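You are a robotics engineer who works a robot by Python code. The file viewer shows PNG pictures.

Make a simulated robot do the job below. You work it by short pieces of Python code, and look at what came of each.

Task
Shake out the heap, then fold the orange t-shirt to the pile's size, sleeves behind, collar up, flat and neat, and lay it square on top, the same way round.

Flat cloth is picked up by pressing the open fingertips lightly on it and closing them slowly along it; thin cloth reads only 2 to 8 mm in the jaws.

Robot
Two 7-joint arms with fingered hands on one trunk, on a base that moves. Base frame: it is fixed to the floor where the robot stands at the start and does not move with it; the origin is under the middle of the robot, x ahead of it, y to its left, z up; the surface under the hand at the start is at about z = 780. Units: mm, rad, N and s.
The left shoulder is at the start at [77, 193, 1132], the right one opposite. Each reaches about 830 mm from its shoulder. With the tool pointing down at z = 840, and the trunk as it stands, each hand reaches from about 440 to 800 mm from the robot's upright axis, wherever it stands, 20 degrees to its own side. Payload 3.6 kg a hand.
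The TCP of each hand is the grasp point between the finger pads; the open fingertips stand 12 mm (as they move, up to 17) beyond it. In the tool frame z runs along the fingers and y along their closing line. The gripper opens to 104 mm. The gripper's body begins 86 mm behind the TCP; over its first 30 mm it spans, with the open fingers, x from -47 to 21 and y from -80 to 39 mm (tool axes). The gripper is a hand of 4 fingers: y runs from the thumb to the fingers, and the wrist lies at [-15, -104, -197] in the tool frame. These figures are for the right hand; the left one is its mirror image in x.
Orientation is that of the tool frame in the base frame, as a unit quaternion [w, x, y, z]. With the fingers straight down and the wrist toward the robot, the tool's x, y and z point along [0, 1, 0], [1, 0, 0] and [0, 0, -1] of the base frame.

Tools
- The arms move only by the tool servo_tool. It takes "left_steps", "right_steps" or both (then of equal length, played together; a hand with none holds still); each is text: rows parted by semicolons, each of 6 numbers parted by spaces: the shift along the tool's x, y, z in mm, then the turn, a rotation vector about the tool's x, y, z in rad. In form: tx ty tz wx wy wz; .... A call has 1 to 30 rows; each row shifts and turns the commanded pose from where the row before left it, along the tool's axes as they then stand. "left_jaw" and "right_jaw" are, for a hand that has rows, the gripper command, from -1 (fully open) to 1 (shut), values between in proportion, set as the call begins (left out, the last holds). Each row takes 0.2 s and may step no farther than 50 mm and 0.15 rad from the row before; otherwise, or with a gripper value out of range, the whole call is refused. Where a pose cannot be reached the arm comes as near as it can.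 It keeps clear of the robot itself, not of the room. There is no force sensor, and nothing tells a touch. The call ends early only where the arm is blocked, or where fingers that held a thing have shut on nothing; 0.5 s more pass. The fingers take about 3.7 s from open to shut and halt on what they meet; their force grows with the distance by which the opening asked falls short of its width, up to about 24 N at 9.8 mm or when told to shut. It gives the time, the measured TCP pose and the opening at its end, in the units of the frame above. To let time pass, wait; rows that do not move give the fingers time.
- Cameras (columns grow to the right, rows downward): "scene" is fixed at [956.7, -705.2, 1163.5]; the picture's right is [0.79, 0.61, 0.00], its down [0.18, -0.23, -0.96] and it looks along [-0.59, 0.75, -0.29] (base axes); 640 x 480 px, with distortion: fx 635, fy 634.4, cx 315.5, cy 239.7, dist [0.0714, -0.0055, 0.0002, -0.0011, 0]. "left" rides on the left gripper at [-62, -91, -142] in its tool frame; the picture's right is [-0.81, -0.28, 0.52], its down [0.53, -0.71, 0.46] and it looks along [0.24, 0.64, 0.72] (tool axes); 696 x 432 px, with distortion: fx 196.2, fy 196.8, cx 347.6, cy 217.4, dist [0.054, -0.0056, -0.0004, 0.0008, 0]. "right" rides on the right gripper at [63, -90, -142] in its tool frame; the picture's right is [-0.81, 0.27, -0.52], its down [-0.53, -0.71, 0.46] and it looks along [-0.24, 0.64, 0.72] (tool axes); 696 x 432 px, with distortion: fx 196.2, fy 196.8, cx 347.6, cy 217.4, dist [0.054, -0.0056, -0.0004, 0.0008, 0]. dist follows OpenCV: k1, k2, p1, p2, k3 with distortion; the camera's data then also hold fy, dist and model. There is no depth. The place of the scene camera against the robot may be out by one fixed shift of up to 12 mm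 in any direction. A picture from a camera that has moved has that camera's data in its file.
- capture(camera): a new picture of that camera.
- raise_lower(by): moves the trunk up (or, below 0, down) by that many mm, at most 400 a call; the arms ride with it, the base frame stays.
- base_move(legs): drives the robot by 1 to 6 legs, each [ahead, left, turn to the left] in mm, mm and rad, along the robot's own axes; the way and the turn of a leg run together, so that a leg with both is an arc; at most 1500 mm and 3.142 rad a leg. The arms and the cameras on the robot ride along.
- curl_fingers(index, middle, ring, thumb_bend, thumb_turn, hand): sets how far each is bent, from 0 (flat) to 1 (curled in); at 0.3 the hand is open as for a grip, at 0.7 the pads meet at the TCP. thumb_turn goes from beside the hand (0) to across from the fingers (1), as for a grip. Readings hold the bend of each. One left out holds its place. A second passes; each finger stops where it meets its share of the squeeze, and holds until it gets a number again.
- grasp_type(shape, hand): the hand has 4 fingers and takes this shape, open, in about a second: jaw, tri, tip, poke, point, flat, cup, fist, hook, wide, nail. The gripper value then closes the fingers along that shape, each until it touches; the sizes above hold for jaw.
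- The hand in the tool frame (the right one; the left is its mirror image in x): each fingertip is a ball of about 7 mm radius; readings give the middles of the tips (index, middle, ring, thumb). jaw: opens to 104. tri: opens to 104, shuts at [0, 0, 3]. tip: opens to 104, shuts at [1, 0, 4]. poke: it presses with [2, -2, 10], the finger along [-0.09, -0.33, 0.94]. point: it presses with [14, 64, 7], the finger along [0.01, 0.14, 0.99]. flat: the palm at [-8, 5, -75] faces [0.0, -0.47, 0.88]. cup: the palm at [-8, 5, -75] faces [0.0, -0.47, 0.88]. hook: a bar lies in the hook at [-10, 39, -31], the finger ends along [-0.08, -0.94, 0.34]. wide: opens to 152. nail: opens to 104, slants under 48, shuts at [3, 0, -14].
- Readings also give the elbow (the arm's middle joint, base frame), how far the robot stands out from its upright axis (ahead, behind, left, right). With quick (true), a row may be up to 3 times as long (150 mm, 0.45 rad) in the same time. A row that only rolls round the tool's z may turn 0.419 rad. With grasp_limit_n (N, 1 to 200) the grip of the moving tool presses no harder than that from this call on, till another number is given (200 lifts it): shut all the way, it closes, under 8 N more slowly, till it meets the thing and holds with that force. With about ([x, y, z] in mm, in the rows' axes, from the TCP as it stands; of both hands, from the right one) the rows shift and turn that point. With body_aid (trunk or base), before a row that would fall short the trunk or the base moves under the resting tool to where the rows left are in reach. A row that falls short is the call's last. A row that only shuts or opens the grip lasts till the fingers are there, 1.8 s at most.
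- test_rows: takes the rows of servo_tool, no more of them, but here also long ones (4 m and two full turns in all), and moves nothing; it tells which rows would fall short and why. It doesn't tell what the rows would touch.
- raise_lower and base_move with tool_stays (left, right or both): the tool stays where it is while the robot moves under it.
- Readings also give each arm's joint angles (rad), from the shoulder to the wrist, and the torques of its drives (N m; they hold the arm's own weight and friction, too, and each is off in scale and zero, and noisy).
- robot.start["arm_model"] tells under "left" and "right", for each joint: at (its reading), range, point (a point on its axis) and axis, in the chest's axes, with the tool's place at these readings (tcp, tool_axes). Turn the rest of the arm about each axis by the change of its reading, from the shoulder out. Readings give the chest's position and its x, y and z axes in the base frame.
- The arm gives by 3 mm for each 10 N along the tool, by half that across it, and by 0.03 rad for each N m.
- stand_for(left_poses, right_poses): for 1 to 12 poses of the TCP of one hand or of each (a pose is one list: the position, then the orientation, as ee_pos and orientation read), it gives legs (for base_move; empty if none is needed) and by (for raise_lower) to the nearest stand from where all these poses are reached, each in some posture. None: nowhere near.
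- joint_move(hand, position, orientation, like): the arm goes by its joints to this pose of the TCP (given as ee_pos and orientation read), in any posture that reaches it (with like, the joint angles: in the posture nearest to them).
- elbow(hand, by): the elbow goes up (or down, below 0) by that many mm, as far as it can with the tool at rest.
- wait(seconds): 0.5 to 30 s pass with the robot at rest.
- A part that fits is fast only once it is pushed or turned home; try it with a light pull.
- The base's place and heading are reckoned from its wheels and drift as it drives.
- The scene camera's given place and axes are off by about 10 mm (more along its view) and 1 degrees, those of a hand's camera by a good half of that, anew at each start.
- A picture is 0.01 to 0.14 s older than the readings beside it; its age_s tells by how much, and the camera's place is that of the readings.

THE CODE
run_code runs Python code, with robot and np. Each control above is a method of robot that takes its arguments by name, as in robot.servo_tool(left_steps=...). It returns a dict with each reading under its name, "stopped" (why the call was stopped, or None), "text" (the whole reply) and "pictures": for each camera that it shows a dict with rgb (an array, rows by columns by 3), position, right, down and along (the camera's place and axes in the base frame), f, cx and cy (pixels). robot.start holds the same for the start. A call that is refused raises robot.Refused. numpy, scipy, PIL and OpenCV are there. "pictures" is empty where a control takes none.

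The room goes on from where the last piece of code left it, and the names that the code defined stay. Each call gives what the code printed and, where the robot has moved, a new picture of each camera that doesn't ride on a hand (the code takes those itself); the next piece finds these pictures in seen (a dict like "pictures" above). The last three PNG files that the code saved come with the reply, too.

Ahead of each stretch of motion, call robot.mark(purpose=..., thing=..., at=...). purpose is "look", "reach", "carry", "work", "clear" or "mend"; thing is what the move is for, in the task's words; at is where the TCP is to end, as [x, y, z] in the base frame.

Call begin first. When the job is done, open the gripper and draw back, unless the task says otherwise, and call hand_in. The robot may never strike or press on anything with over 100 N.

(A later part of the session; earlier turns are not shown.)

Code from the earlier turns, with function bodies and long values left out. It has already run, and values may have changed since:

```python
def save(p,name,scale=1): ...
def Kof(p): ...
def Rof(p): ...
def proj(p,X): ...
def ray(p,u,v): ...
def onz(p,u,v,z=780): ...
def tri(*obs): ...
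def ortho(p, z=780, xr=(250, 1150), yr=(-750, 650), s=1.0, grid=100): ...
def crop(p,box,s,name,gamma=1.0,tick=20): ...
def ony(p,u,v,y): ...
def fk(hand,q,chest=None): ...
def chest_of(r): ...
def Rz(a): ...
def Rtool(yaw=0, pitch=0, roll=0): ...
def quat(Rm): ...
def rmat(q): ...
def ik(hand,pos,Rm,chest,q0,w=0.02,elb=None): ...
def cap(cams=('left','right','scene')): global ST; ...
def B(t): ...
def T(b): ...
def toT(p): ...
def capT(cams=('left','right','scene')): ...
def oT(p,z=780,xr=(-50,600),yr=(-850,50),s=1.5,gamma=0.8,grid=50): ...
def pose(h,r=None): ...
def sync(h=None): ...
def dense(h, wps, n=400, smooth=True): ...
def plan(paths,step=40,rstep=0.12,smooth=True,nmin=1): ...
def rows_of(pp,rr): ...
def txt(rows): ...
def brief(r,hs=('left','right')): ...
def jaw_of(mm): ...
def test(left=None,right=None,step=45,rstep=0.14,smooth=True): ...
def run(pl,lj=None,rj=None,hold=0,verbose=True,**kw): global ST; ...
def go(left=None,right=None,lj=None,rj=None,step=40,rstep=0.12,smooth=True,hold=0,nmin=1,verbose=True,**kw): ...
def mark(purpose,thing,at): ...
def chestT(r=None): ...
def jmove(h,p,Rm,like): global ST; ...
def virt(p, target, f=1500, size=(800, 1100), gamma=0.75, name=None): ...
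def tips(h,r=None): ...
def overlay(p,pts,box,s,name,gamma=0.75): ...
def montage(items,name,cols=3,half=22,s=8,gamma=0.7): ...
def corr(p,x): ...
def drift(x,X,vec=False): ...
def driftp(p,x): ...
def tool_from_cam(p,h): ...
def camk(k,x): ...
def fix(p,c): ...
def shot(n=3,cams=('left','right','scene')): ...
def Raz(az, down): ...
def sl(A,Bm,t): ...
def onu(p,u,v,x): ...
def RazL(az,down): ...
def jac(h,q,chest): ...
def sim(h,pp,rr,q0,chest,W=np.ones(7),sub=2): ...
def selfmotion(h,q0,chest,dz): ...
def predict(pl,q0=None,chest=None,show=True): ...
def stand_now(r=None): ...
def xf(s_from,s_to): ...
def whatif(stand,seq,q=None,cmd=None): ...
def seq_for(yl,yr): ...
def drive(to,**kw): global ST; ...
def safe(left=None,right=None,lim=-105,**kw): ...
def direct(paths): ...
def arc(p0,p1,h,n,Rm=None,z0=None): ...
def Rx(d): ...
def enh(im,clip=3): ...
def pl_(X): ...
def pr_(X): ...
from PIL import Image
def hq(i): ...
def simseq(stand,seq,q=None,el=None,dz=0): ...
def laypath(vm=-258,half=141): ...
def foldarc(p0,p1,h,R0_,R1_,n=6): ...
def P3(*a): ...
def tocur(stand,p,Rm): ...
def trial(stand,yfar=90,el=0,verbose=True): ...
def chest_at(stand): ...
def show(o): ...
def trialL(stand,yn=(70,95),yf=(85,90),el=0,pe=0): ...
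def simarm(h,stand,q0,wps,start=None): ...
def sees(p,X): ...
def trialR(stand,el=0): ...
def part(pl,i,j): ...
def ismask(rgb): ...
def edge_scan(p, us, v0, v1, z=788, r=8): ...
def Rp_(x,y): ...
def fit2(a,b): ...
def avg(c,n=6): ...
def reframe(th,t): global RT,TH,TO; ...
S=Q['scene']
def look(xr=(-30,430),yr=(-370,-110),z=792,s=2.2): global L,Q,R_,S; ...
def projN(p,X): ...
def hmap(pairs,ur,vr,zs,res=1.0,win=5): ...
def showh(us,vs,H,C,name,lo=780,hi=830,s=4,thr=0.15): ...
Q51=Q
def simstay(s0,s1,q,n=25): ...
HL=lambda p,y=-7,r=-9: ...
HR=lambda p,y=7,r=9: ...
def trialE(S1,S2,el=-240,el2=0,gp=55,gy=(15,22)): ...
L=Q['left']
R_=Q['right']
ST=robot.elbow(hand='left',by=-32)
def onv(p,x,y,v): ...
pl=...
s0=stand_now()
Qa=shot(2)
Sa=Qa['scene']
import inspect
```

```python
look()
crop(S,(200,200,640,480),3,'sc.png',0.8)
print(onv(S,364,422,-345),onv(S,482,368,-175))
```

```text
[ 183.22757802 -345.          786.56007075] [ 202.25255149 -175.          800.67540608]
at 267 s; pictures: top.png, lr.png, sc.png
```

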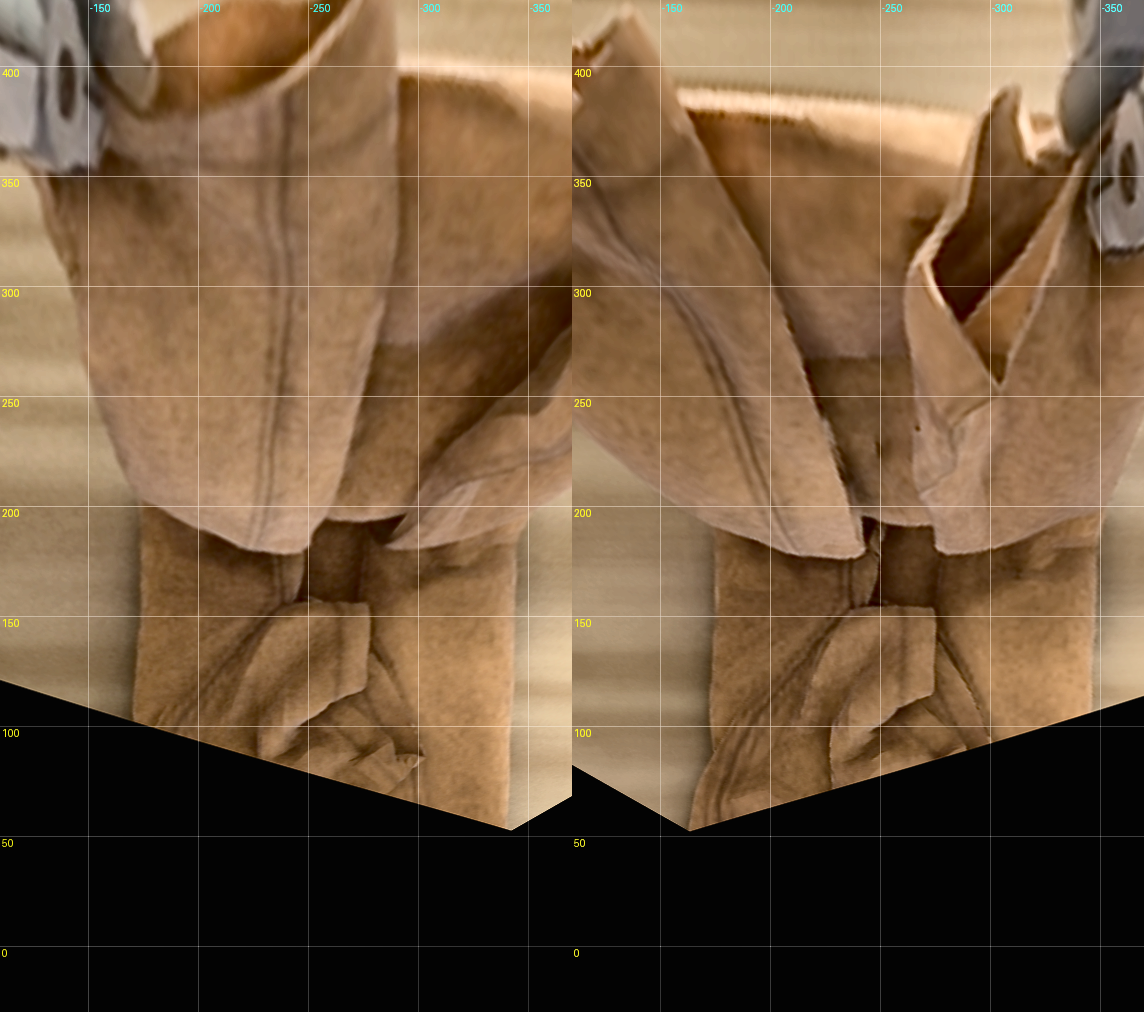

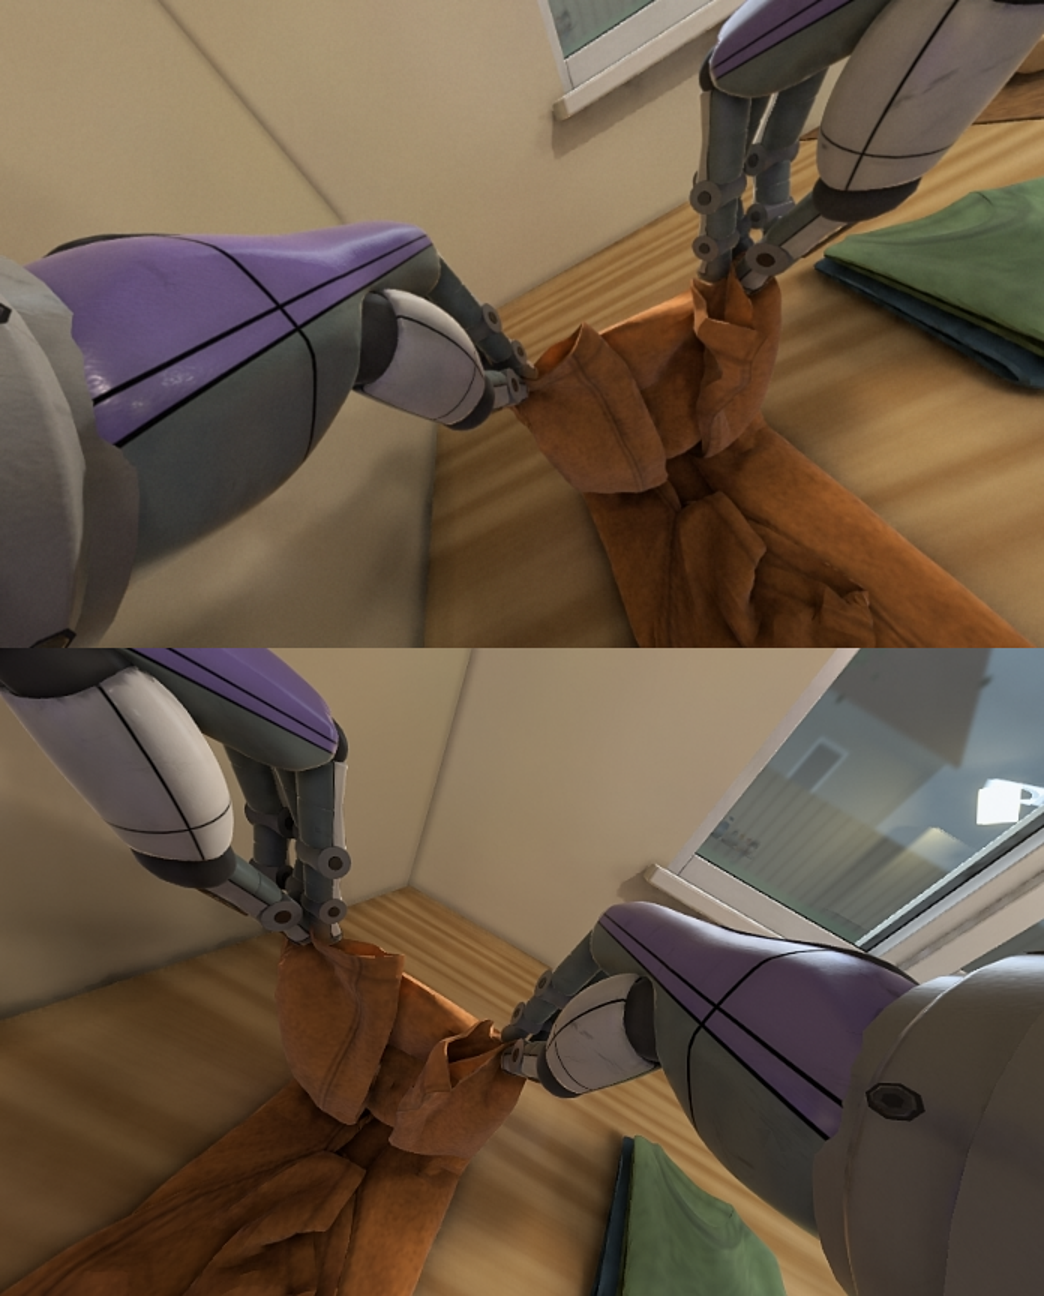

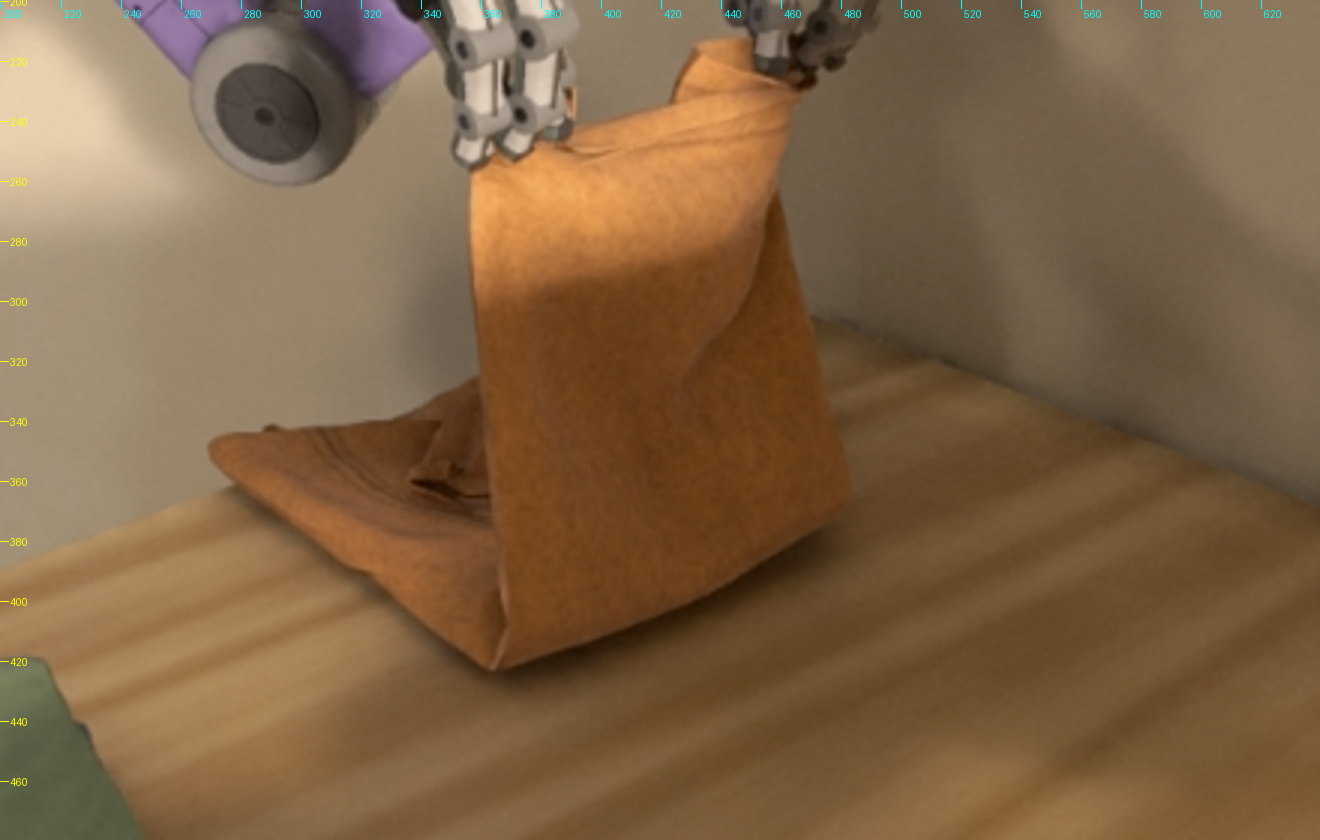

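```python
crop(L,(310,160,540,350),5,'a.png',0.7)
crop(R_,(170,170,400,360),5,'b.png',0.7)
```

```text
at 267 s; pictures: a.png, b.png
```

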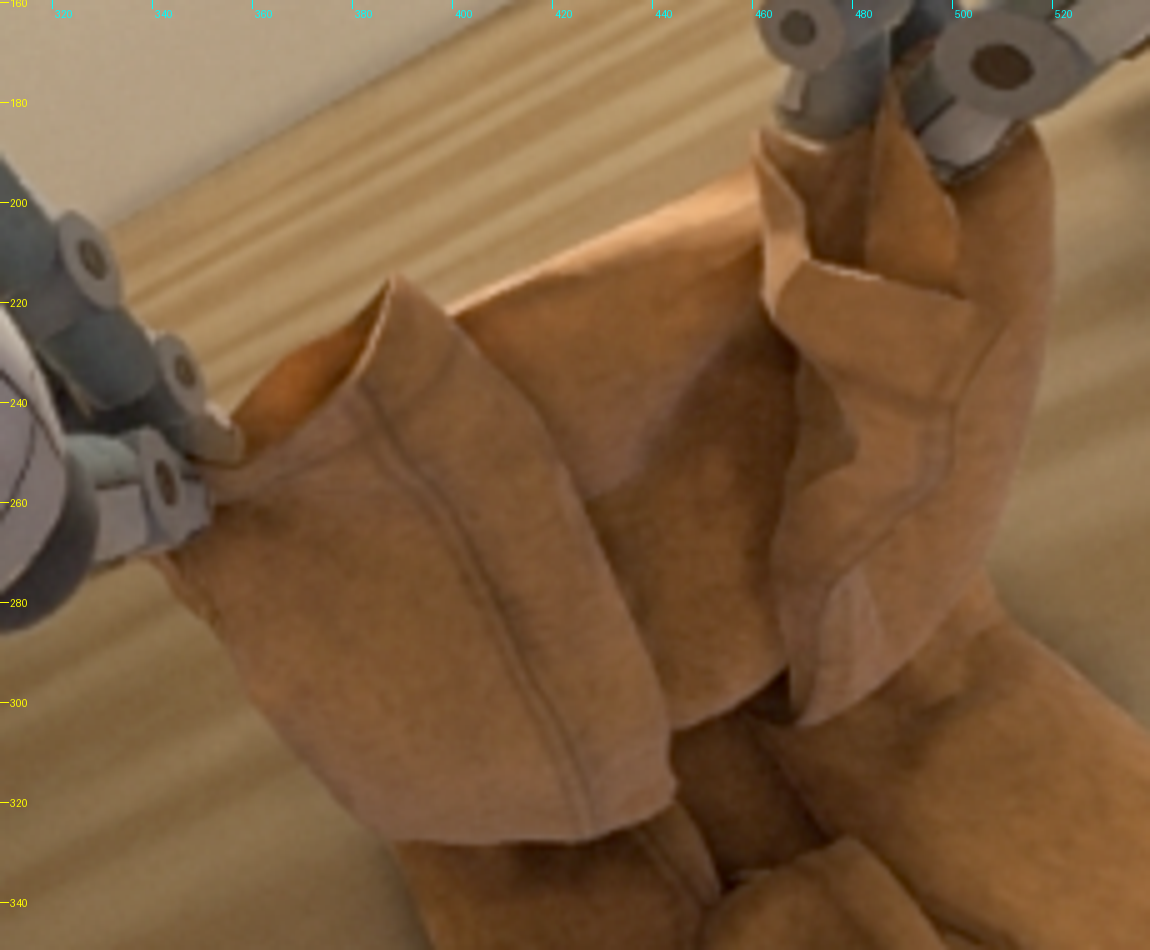

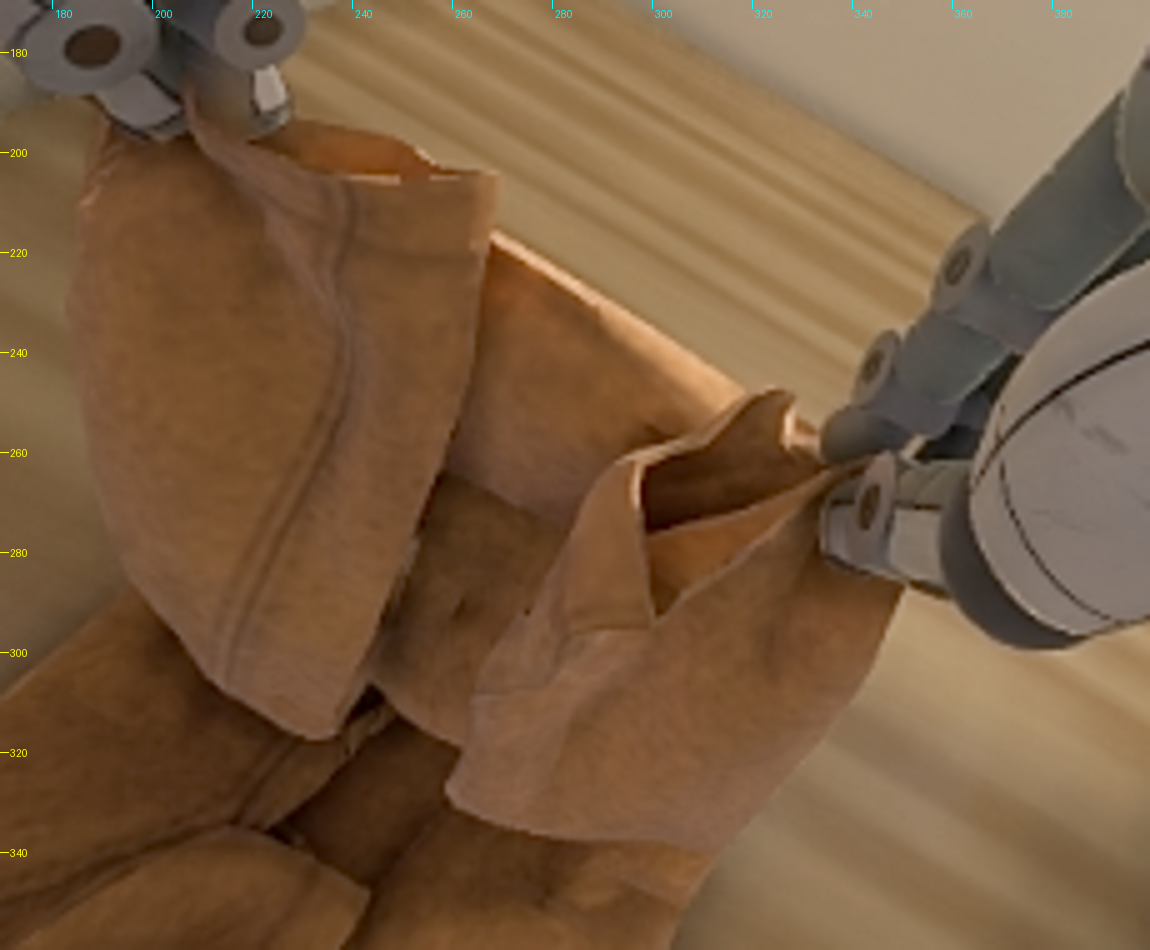

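```python
for n,a,b in [('Lflap hem corner',(388,215),(269,204)),('Lflap seam hem',(381,235),(238,205)),('Lflap kink',(444,320),(237,316)),('Lflap seam kink',(426,328),(214,307)),
  ('R flap top',(461,186),(326,248)),('R flap mid',(471,211),(297,262)),('R flap v',(503,220),(300,295)),('R flap kink',(468,305),(259,328)),('R outer kink',(507,274),(311,340)),('L outer kink',(389,328),(195,287))]:
    print(n,tri((L,*a),(R_,*b)))
```

```text
Lflap hem corner (array([ 175.1, -237.5,  983.6]), [0.3, 0.3])
Lflap seam hem (array([ 156. , -223.4,  983.6]), [0.2, 0.2])
Lflap kink (array([ 174.1, -245.4,  804.2]), [0.9, 0.9])
Lflap seam kink (array([ 164.3, -220.6,  823. ]), [0.7, 0.7])
R flap top (array([ 169.5, -298.4,  977.3]), [0.3, 0.3])
R flap mid (array([ 141.8, -284.2,  975.9]), [0.4, 0.4])
R flap v (array([ 130.9, -297.8,  963.3]), [2.5, 2.5])
R flap kink (array([ 169.5, -277.9,  815.9]), [0.7, 0.7])
R outer kink (array([ 192.3, -347.4,  799.6]), [1.1, 1.1])
L outer kink (array([ 186.6, -179.2,  808.6]), [5.2, 5.2])
at 267 s; pictures: none, as the robot has not moved
```

```python
mark('work','fold the orange t-shirt in half',P3(25,-253,830))
lp=[(P3(120,-187,959),HL(19)),(P3(78,-186,926),HL(20)),(P3(46,-186,885),HL(21))]
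rp=[(P3(119,-322,958),HR(18)),(P3(76,-321,925),HR(20)),(P3(43,-321,884),HR(21))]
pl=safe(left=lp,right=rp,step=28)
```

```text
left rows 6 elbow v max -174.0 z min 833.0 end [-313. -226.  833.] wrist v max -128.0 err 0.0 q [ 0.49  0.25  0.49  2.34  0.9  -1.47 -0.24]
right rows 6 elbow v max -609.0 z min 1016.0 end [  52. -609. 1049.] wrist v max -379.0 err 0.0 q [ 1.85 -0.01 -1.79  2.08  0.3  -1.99  2.09]
at 267 s; pictures: scene
```

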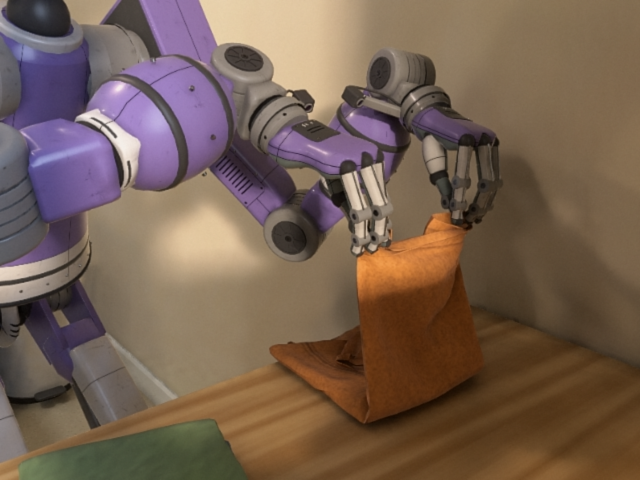

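```python
print(robot.start['arm_model']['right'].keys() if isinstance(robot.start['arm_model']['right'],dict) else '')
for pe in [22,28,34]:
    lp=[(P3(120,-187,959),HL(19+(pe-22)*.3)),(P3(78,-186,926),HL(20+(pe-22)*.6)),(P3(46,-186,885),HL(21+(pe-22)*.8)),(P3(26,-186,845),HL(pe)),(P3(20,-186,820),HL(pe))]
    rp=[(P3(119,-322,958),HR(18+(pe-22)*.3)),(P3(76,-321,925),HR(20+(pe-22)*.6)),(P3(43,-321,884),HR(21+(pe-22)*.8)),(P3(24,-321,845),HR(pe)),(P3(18,-321,820),HR(pe))]
    try: pl=safe(left=lp,right=rp,step=28)
    except Exception as e: print('ERR',e)
```

```text
dict_keys(['at', 'range', 'point', 'axis', 'slides', 'tcp', 'tool_axes'])
left rows 9 elbow v max -174.0 z min 829.0 end [-366. -269.  829.] wrist v max -128.0 err 0.0 q [ 0.3   0.14  0.54  2.28  0.95 -1.29 -0.47]
right rows 9 elbow v max -587.0 z min 1017.0 end [  37. -587. 1029.] wrist v max -379.0 err 0.0 q [ 1.8  -0.09 -2.    2.    0.24 -1.97  2.27]
left rows 9 elbow v max -176.0 z min 827.0 end [-378. -288.  829.] wrist v max -128.0 err 0.0 q [ 0.25  0.08  0.57  2.26  1.04 -1.18 -0.58]
right rows 9 elbow v max -540.0 z min 1028.0 end [  29. -540. 1081.] wrist v max -377.0 err 0.0 q [ 1.99 -0.26 -2.19  1.97  0.42 -1.97  2.57]
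left rows 9 elbow v max -178.0 z min 826.0 end [-388. -305.  830.] wrist v max -129.0 err 0.0 q [ 0.21  0.03  0.59  2.24  1.15 -1.08 -0.71]
right rows 9 elbow v max -526.0 z min 1028.0 end [  23. -528. 1089.] wrist v max -376.0 err 22.5 q [ 2.02 -0.31 -2.28  1.91  0.41 -1.96  2.64]
at 267 s; pictures: scene
```

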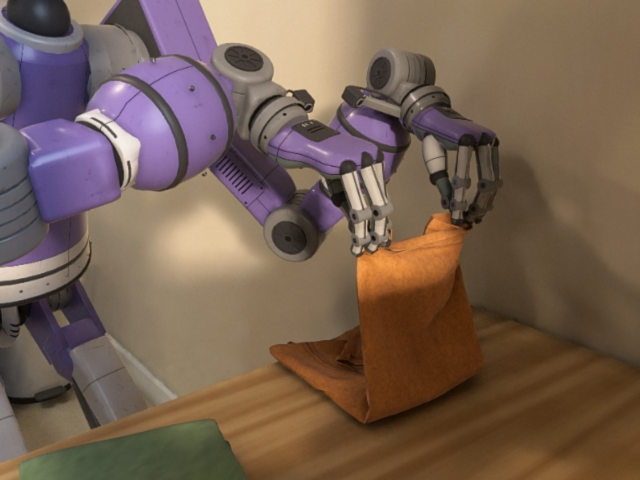

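```python
lp=[(P3(120,-187,959),HL(19)),(P3(78,-186,926),HL(20)),(P3(46,-186,885),HL(21))]
rp=[(P3(119,-322,958),HR(18)),(P3(76,-321,925),HR(20)),(P3(43,-321,884),HR(21))]
pl=safe(left=lp,right=rp,step=28)
r=run(pl)
look()
crop(S,(180,230,540,480),3,'sc.png',0.8)
```

```text
left rows 6 elbow v max -174.0 z min 833.0 end [-313. -226.  833.] wrist v max -128.0 err 0.0 q [ 0.49  0.25  0.49  2.34  0.9  -1.47 -0.24]
right rows 6 elbow v max -609.0 z min 1016.0 end [  52. -609. 1049.] wrist v max -379.0 err 0.0 q [ 1.85 -0.01 -1.79  2.08  0.3  -1.99  2.09]
left T [  45.6 -185.9  884.3] err [-0.4  0.1 -0.7] 0.003 open 0.0 elbow [-315. -224.  834.] q [ 0.48  0.26  0.49  2.34  0.9  -1.46 -0.24]
right T [  43.  -320.6  883.7] err [-0.   0.4 -0.3] 0.002 open 0.0 elbow [  45. -615. 1024.] q [ 1.76  0.   -1.73  2.08  0.21 -2.01  1.99]
t 268.3 stopped None trunk [-366.0, 170.0]
at 268 s; pictures: scene, top.png, lr.png, sc.png
```

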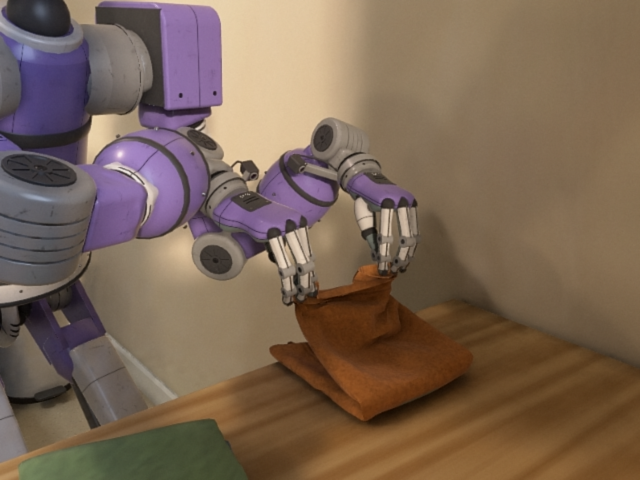

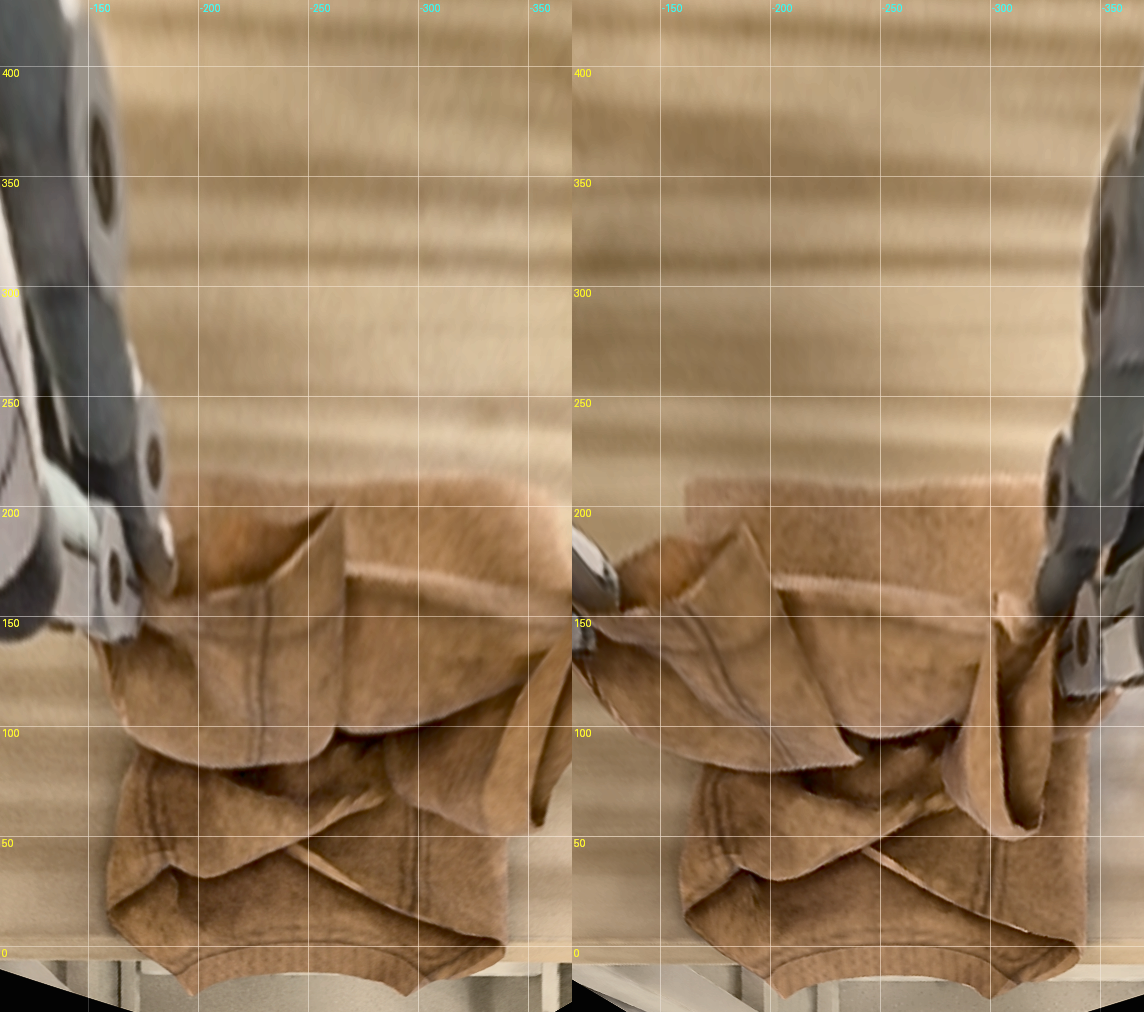

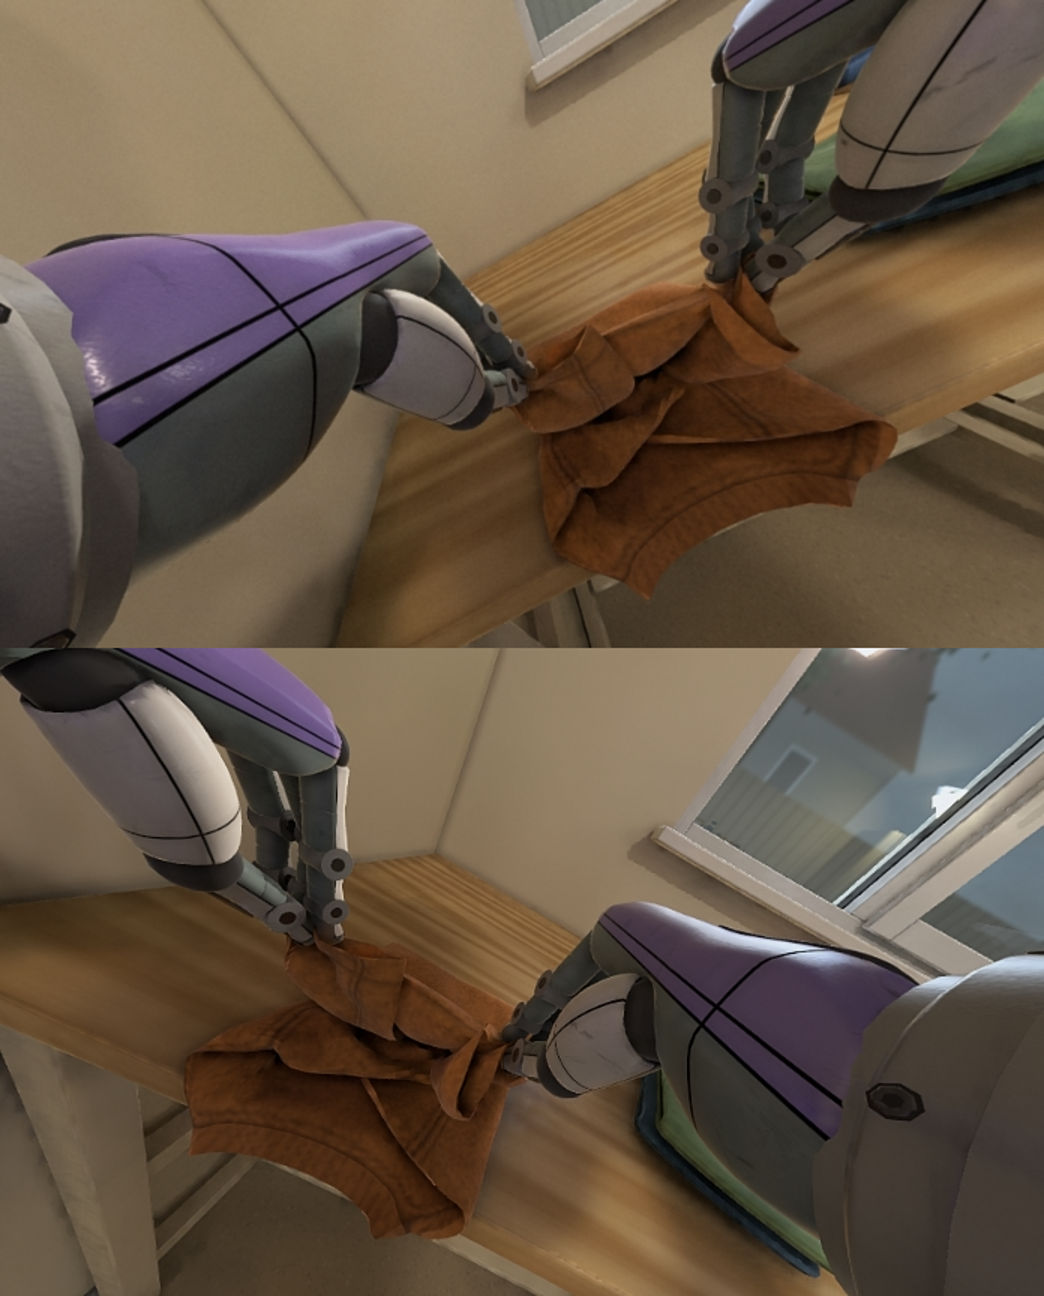

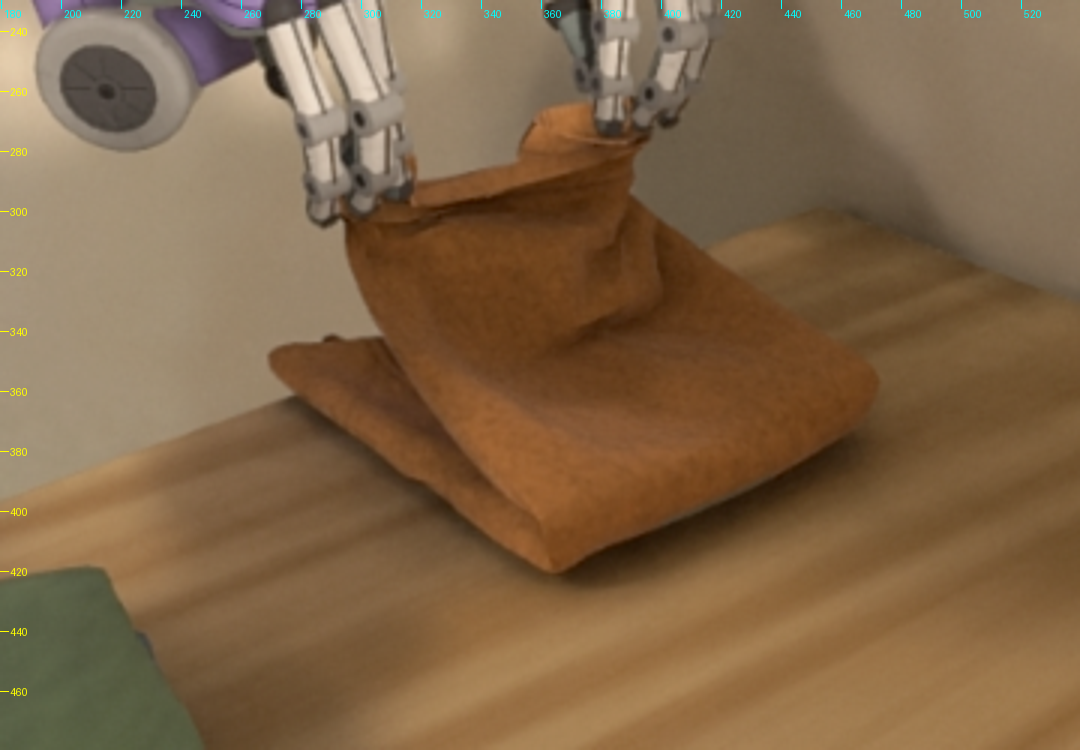

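```python
crop(L,(330,160,610,410),4,'a.png',0.7)
crop(R_,(110,170,390,410),4,'b.png',0.7)
print(onv(S,365,420,-347),onv(S,472,358,-176),onv(S,270,349,-340))
```

```text
[ 186.77973996 -347.          791.51134487] [ 188.01544478 -176.          808.10958473] [   3.15582137 -340.          798.24503123]
at 268 s; pictures: a.png, b.png
```

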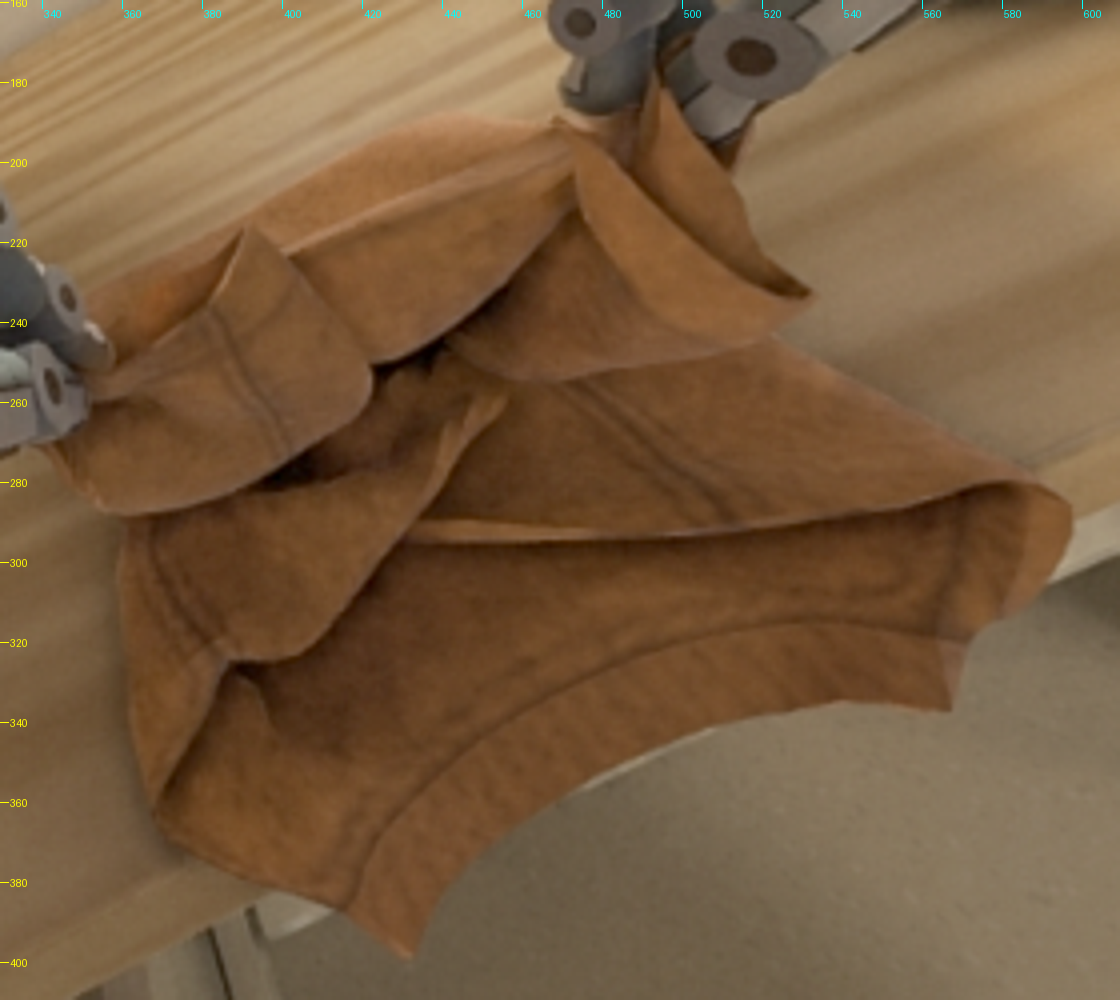

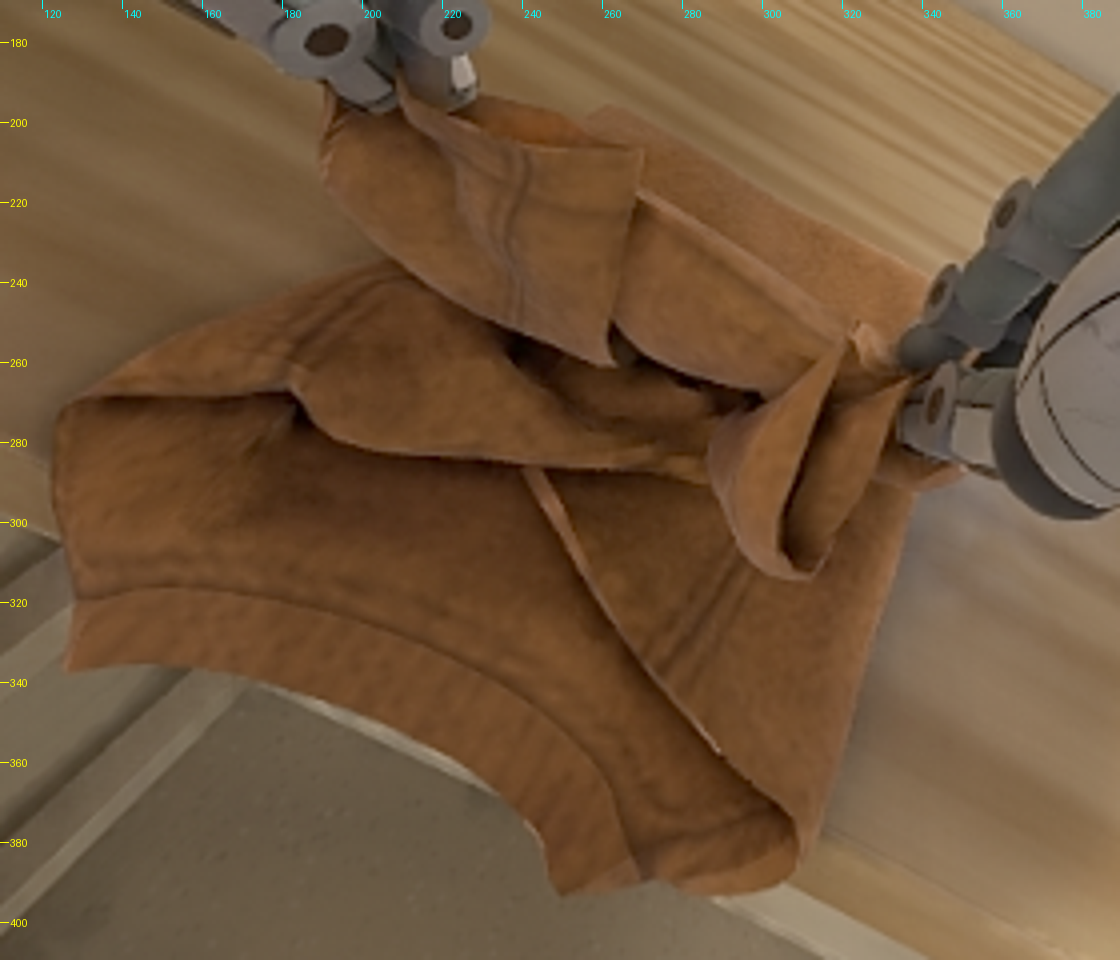

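```python
for n,a,b in [('Rflap tip',(533,233),(312,314)),('Rflap top',(469,189),(321,254)),('Lflap corner',(391,216),(270,207)),('Lflap low',(422,255),(263,261)),
 ('neckL',(432,399),(126,337)),('neckR',(567,337),(250,393)),('shL',(368,364),(125,272)),('shR',(597,288),(309,386)),('Lsleeve top',(387,325),(183,266)),('cross',(430,295),(242,287))]:
    print(n,tri((L,*a),(R_,*b)))
```

```text
Rflap tip (array([  11.7, -312.4,  849.4]), [0.3, 0.3])
Rflap top (array([  39.3, -295.7,  884.5]), [1.8, 1.8])
Lflap corner (array([  54.6, -237.7,  888.5]), [0.1, 0.1])
Lflap low (array([  55.1, -249.7,  829.4]), [2.3, 2.3])
neckL (array([ -14. , -194.6,  764.6]), [0.5, 0.5])
neckR (array([ -18.4, -300.5,  777.7]), [0.4, 0.4])
shL (array([  16.3, -157. ,  785.8]), [1.3, 1.3])
shR (array([  -1.5, -343.3,  783. ]), [0.6, 0.6])
Lsleeve top (array([  35.9, -187.2,  793.5]), [0.0, 0.0])
cross (array([  52.7, -240. ,  779. ]), [0.0, 0.0])
at 268 s; pictures: none, as the robot has not moved
```

```python
import dis
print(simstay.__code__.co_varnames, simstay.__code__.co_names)
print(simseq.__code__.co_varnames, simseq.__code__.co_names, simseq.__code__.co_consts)
print(ST.keys() if isinstance(ST,dict) else type(ST))
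print(stand_now())
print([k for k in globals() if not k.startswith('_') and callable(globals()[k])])
```

```text
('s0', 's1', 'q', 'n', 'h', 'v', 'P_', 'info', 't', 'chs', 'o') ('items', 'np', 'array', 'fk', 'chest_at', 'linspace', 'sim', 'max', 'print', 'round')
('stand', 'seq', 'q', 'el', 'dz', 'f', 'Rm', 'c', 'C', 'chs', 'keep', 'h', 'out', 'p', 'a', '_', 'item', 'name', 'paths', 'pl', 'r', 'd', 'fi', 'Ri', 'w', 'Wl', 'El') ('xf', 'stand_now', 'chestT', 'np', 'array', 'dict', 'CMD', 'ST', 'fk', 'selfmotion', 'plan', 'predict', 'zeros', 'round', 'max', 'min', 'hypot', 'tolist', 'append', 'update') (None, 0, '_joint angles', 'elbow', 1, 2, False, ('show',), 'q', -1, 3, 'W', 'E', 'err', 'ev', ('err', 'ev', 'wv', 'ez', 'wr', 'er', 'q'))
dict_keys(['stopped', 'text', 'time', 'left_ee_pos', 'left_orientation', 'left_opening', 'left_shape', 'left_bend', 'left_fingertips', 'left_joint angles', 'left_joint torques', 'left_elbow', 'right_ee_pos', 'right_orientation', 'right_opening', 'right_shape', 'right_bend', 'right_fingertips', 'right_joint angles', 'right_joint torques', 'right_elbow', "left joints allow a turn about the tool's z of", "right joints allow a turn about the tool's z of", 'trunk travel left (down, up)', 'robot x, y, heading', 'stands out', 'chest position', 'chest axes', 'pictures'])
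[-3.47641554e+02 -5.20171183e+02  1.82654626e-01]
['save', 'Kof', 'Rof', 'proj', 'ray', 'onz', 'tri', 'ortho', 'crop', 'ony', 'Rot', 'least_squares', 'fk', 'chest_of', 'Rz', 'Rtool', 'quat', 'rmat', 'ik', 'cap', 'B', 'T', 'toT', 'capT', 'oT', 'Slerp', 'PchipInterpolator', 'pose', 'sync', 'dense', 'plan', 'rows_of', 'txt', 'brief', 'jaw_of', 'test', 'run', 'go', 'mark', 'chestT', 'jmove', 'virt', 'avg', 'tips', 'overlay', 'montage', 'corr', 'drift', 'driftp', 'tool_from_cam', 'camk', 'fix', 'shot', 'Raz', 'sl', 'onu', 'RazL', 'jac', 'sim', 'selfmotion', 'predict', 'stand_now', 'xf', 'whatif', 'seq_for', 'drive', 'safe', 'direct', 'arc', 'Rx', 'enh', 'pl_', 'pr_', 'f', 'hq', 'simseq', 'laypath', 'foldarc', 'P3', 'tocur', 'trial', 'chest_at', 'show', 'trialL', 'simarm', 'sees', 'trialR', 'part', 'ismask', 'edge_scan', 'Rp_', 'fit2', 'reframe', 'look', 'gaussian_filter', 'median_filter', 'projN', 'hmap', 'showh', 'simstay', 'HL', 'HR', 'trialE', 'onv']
at 268 s; pictures: none, as the robot has not moved
```

```python
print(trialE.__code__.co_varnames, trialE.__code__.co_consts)
q0={h:np.array(ST[h+'_joint angles']) for h in ['left','right']}
s0=stand_now()
for s1 in [(-480,-520,0.183),(-450,-540,0.183)]:
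    print(s1)
    o=simstay(s0,np.array(s1),q0)
    print(o)
```

```text
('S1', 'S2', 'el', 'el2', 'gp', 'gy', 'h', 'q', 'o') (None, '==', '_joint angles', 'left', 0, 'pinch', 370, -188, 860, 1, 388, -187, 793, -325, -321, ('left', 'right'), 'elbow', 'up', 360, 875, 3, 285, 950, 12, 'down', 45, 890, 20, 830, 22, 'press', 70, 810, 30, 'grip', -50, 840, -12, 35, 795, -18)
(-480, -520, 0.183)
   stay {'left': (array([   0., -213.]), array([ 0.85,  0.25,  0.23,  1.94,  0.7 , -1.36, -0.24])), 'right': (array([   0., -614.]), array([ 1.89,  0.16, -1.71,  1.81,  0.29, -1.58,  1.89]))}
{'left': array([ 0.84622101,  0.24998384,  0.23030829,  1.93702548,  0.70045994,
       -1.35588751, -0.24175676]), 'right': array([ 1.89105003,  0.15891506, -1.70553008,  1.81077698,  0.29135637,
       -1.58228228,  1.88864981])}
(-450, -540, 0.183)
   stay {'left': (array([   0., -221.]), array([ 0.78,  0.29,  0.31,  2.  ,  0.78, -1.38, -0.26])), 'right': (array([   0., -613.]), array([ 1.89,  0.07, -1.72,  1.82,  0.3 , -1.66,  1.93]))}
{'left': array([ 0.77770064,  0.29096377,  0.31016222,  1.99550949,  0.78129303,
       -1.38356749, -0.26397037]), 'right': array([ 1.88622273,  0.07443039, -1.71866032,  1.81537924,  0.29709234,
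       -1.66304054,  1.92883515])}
at 268 s; pictures: none, as the robot has not moved
```

```python
def trialF(s1,pd=42):
    q=simstay(s0,np.array(s1),q0)
    GL=Rx(-5)@Rtool(-12,55); GR=Rx(5)@Rtool(18,55)
    seq=[('down',{'left':[(P3(46,-186,842),HL(pd-8)),(P3(22,-186,815),HL(pd))],'right':[(P3(45,-308,842),HR(pd-8)),(P3(20,-321,815),HR(pd))]}),
     ('rel',{'left':[(P3(0,-186,845),HL(pd-8))],'right':[(P3(-2,-321,845),HR(pd-8))]}),
     ('press',{'left':[(P3(45,-190,850),HL(20)),(P3(75,-190,810),HL(15))],'right':[(P3(45,-325,850),HR(20)),(P3(75,-325,810),HR(15))]}),
     ('slide',{'left':[(P3(28,-190,810),HL(15))],'right':[(P3(28,-325,810),HR(15))]}),
     ('pre',{'left':[(P3(0,-190,850),HL(25)),(P3(-70,-187,830),sl(HL(25),GL,.7)),(P3(-75,-187,795),GL)],'right':[(P3(0,-325,850),HR(25)),(P3(-70,-321,830),sl(HR(25),GR,.7)),(P3(-75,-321,795),GR)]}),
     ('grip',{'left':[(P3(-15,-187,795),GL)],'right':[(P3(-15,-321,795),GR)]}),
     ('lift',{'left':[(P3(60,-187,930),HL(25)),(P3(110,-187,1010),HL(5))],'right':[(P3(60,-321,930),HR(25)),(P3(110,-321,1010),HR(5))]}),
     ]
    o=simseq(np.array(s1),seq,q=q); show(o)
for s1 in [(-480,-520,0.183),(-520,-500,0.183),(-500,-470,0.1)]:
    print('==',s1); trialF(s1)
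```

```text
== (-480, -520, 0.183)
   stay {'left': (array([   0., -213.]), array([ 0.85,  0.25,  0.23,  1.94,  0.7 , -1.36, -0.24])), 'right': (array([   0., -614.]), array([ 1.89,  0.16, -1.71,  1.81,  0.29, -1.58,  1.89]))}
Traceback (most recent call last):
  File "code168", line 14, in <module>
    print('==',s1); trialF(s1)
                    ~~~~~~^^^^
  File "code168", line 12, in trialF
    o=simseq(np.array(s1),seq,q=q); show(o)
                                    ~~~~^^^
  File "code107", line 4, in show
    for n,d in o:
        ^^^
ValueError: too many values to unpack (expected 2)
at 268 s; pictures: none, as the robot has not moved
```

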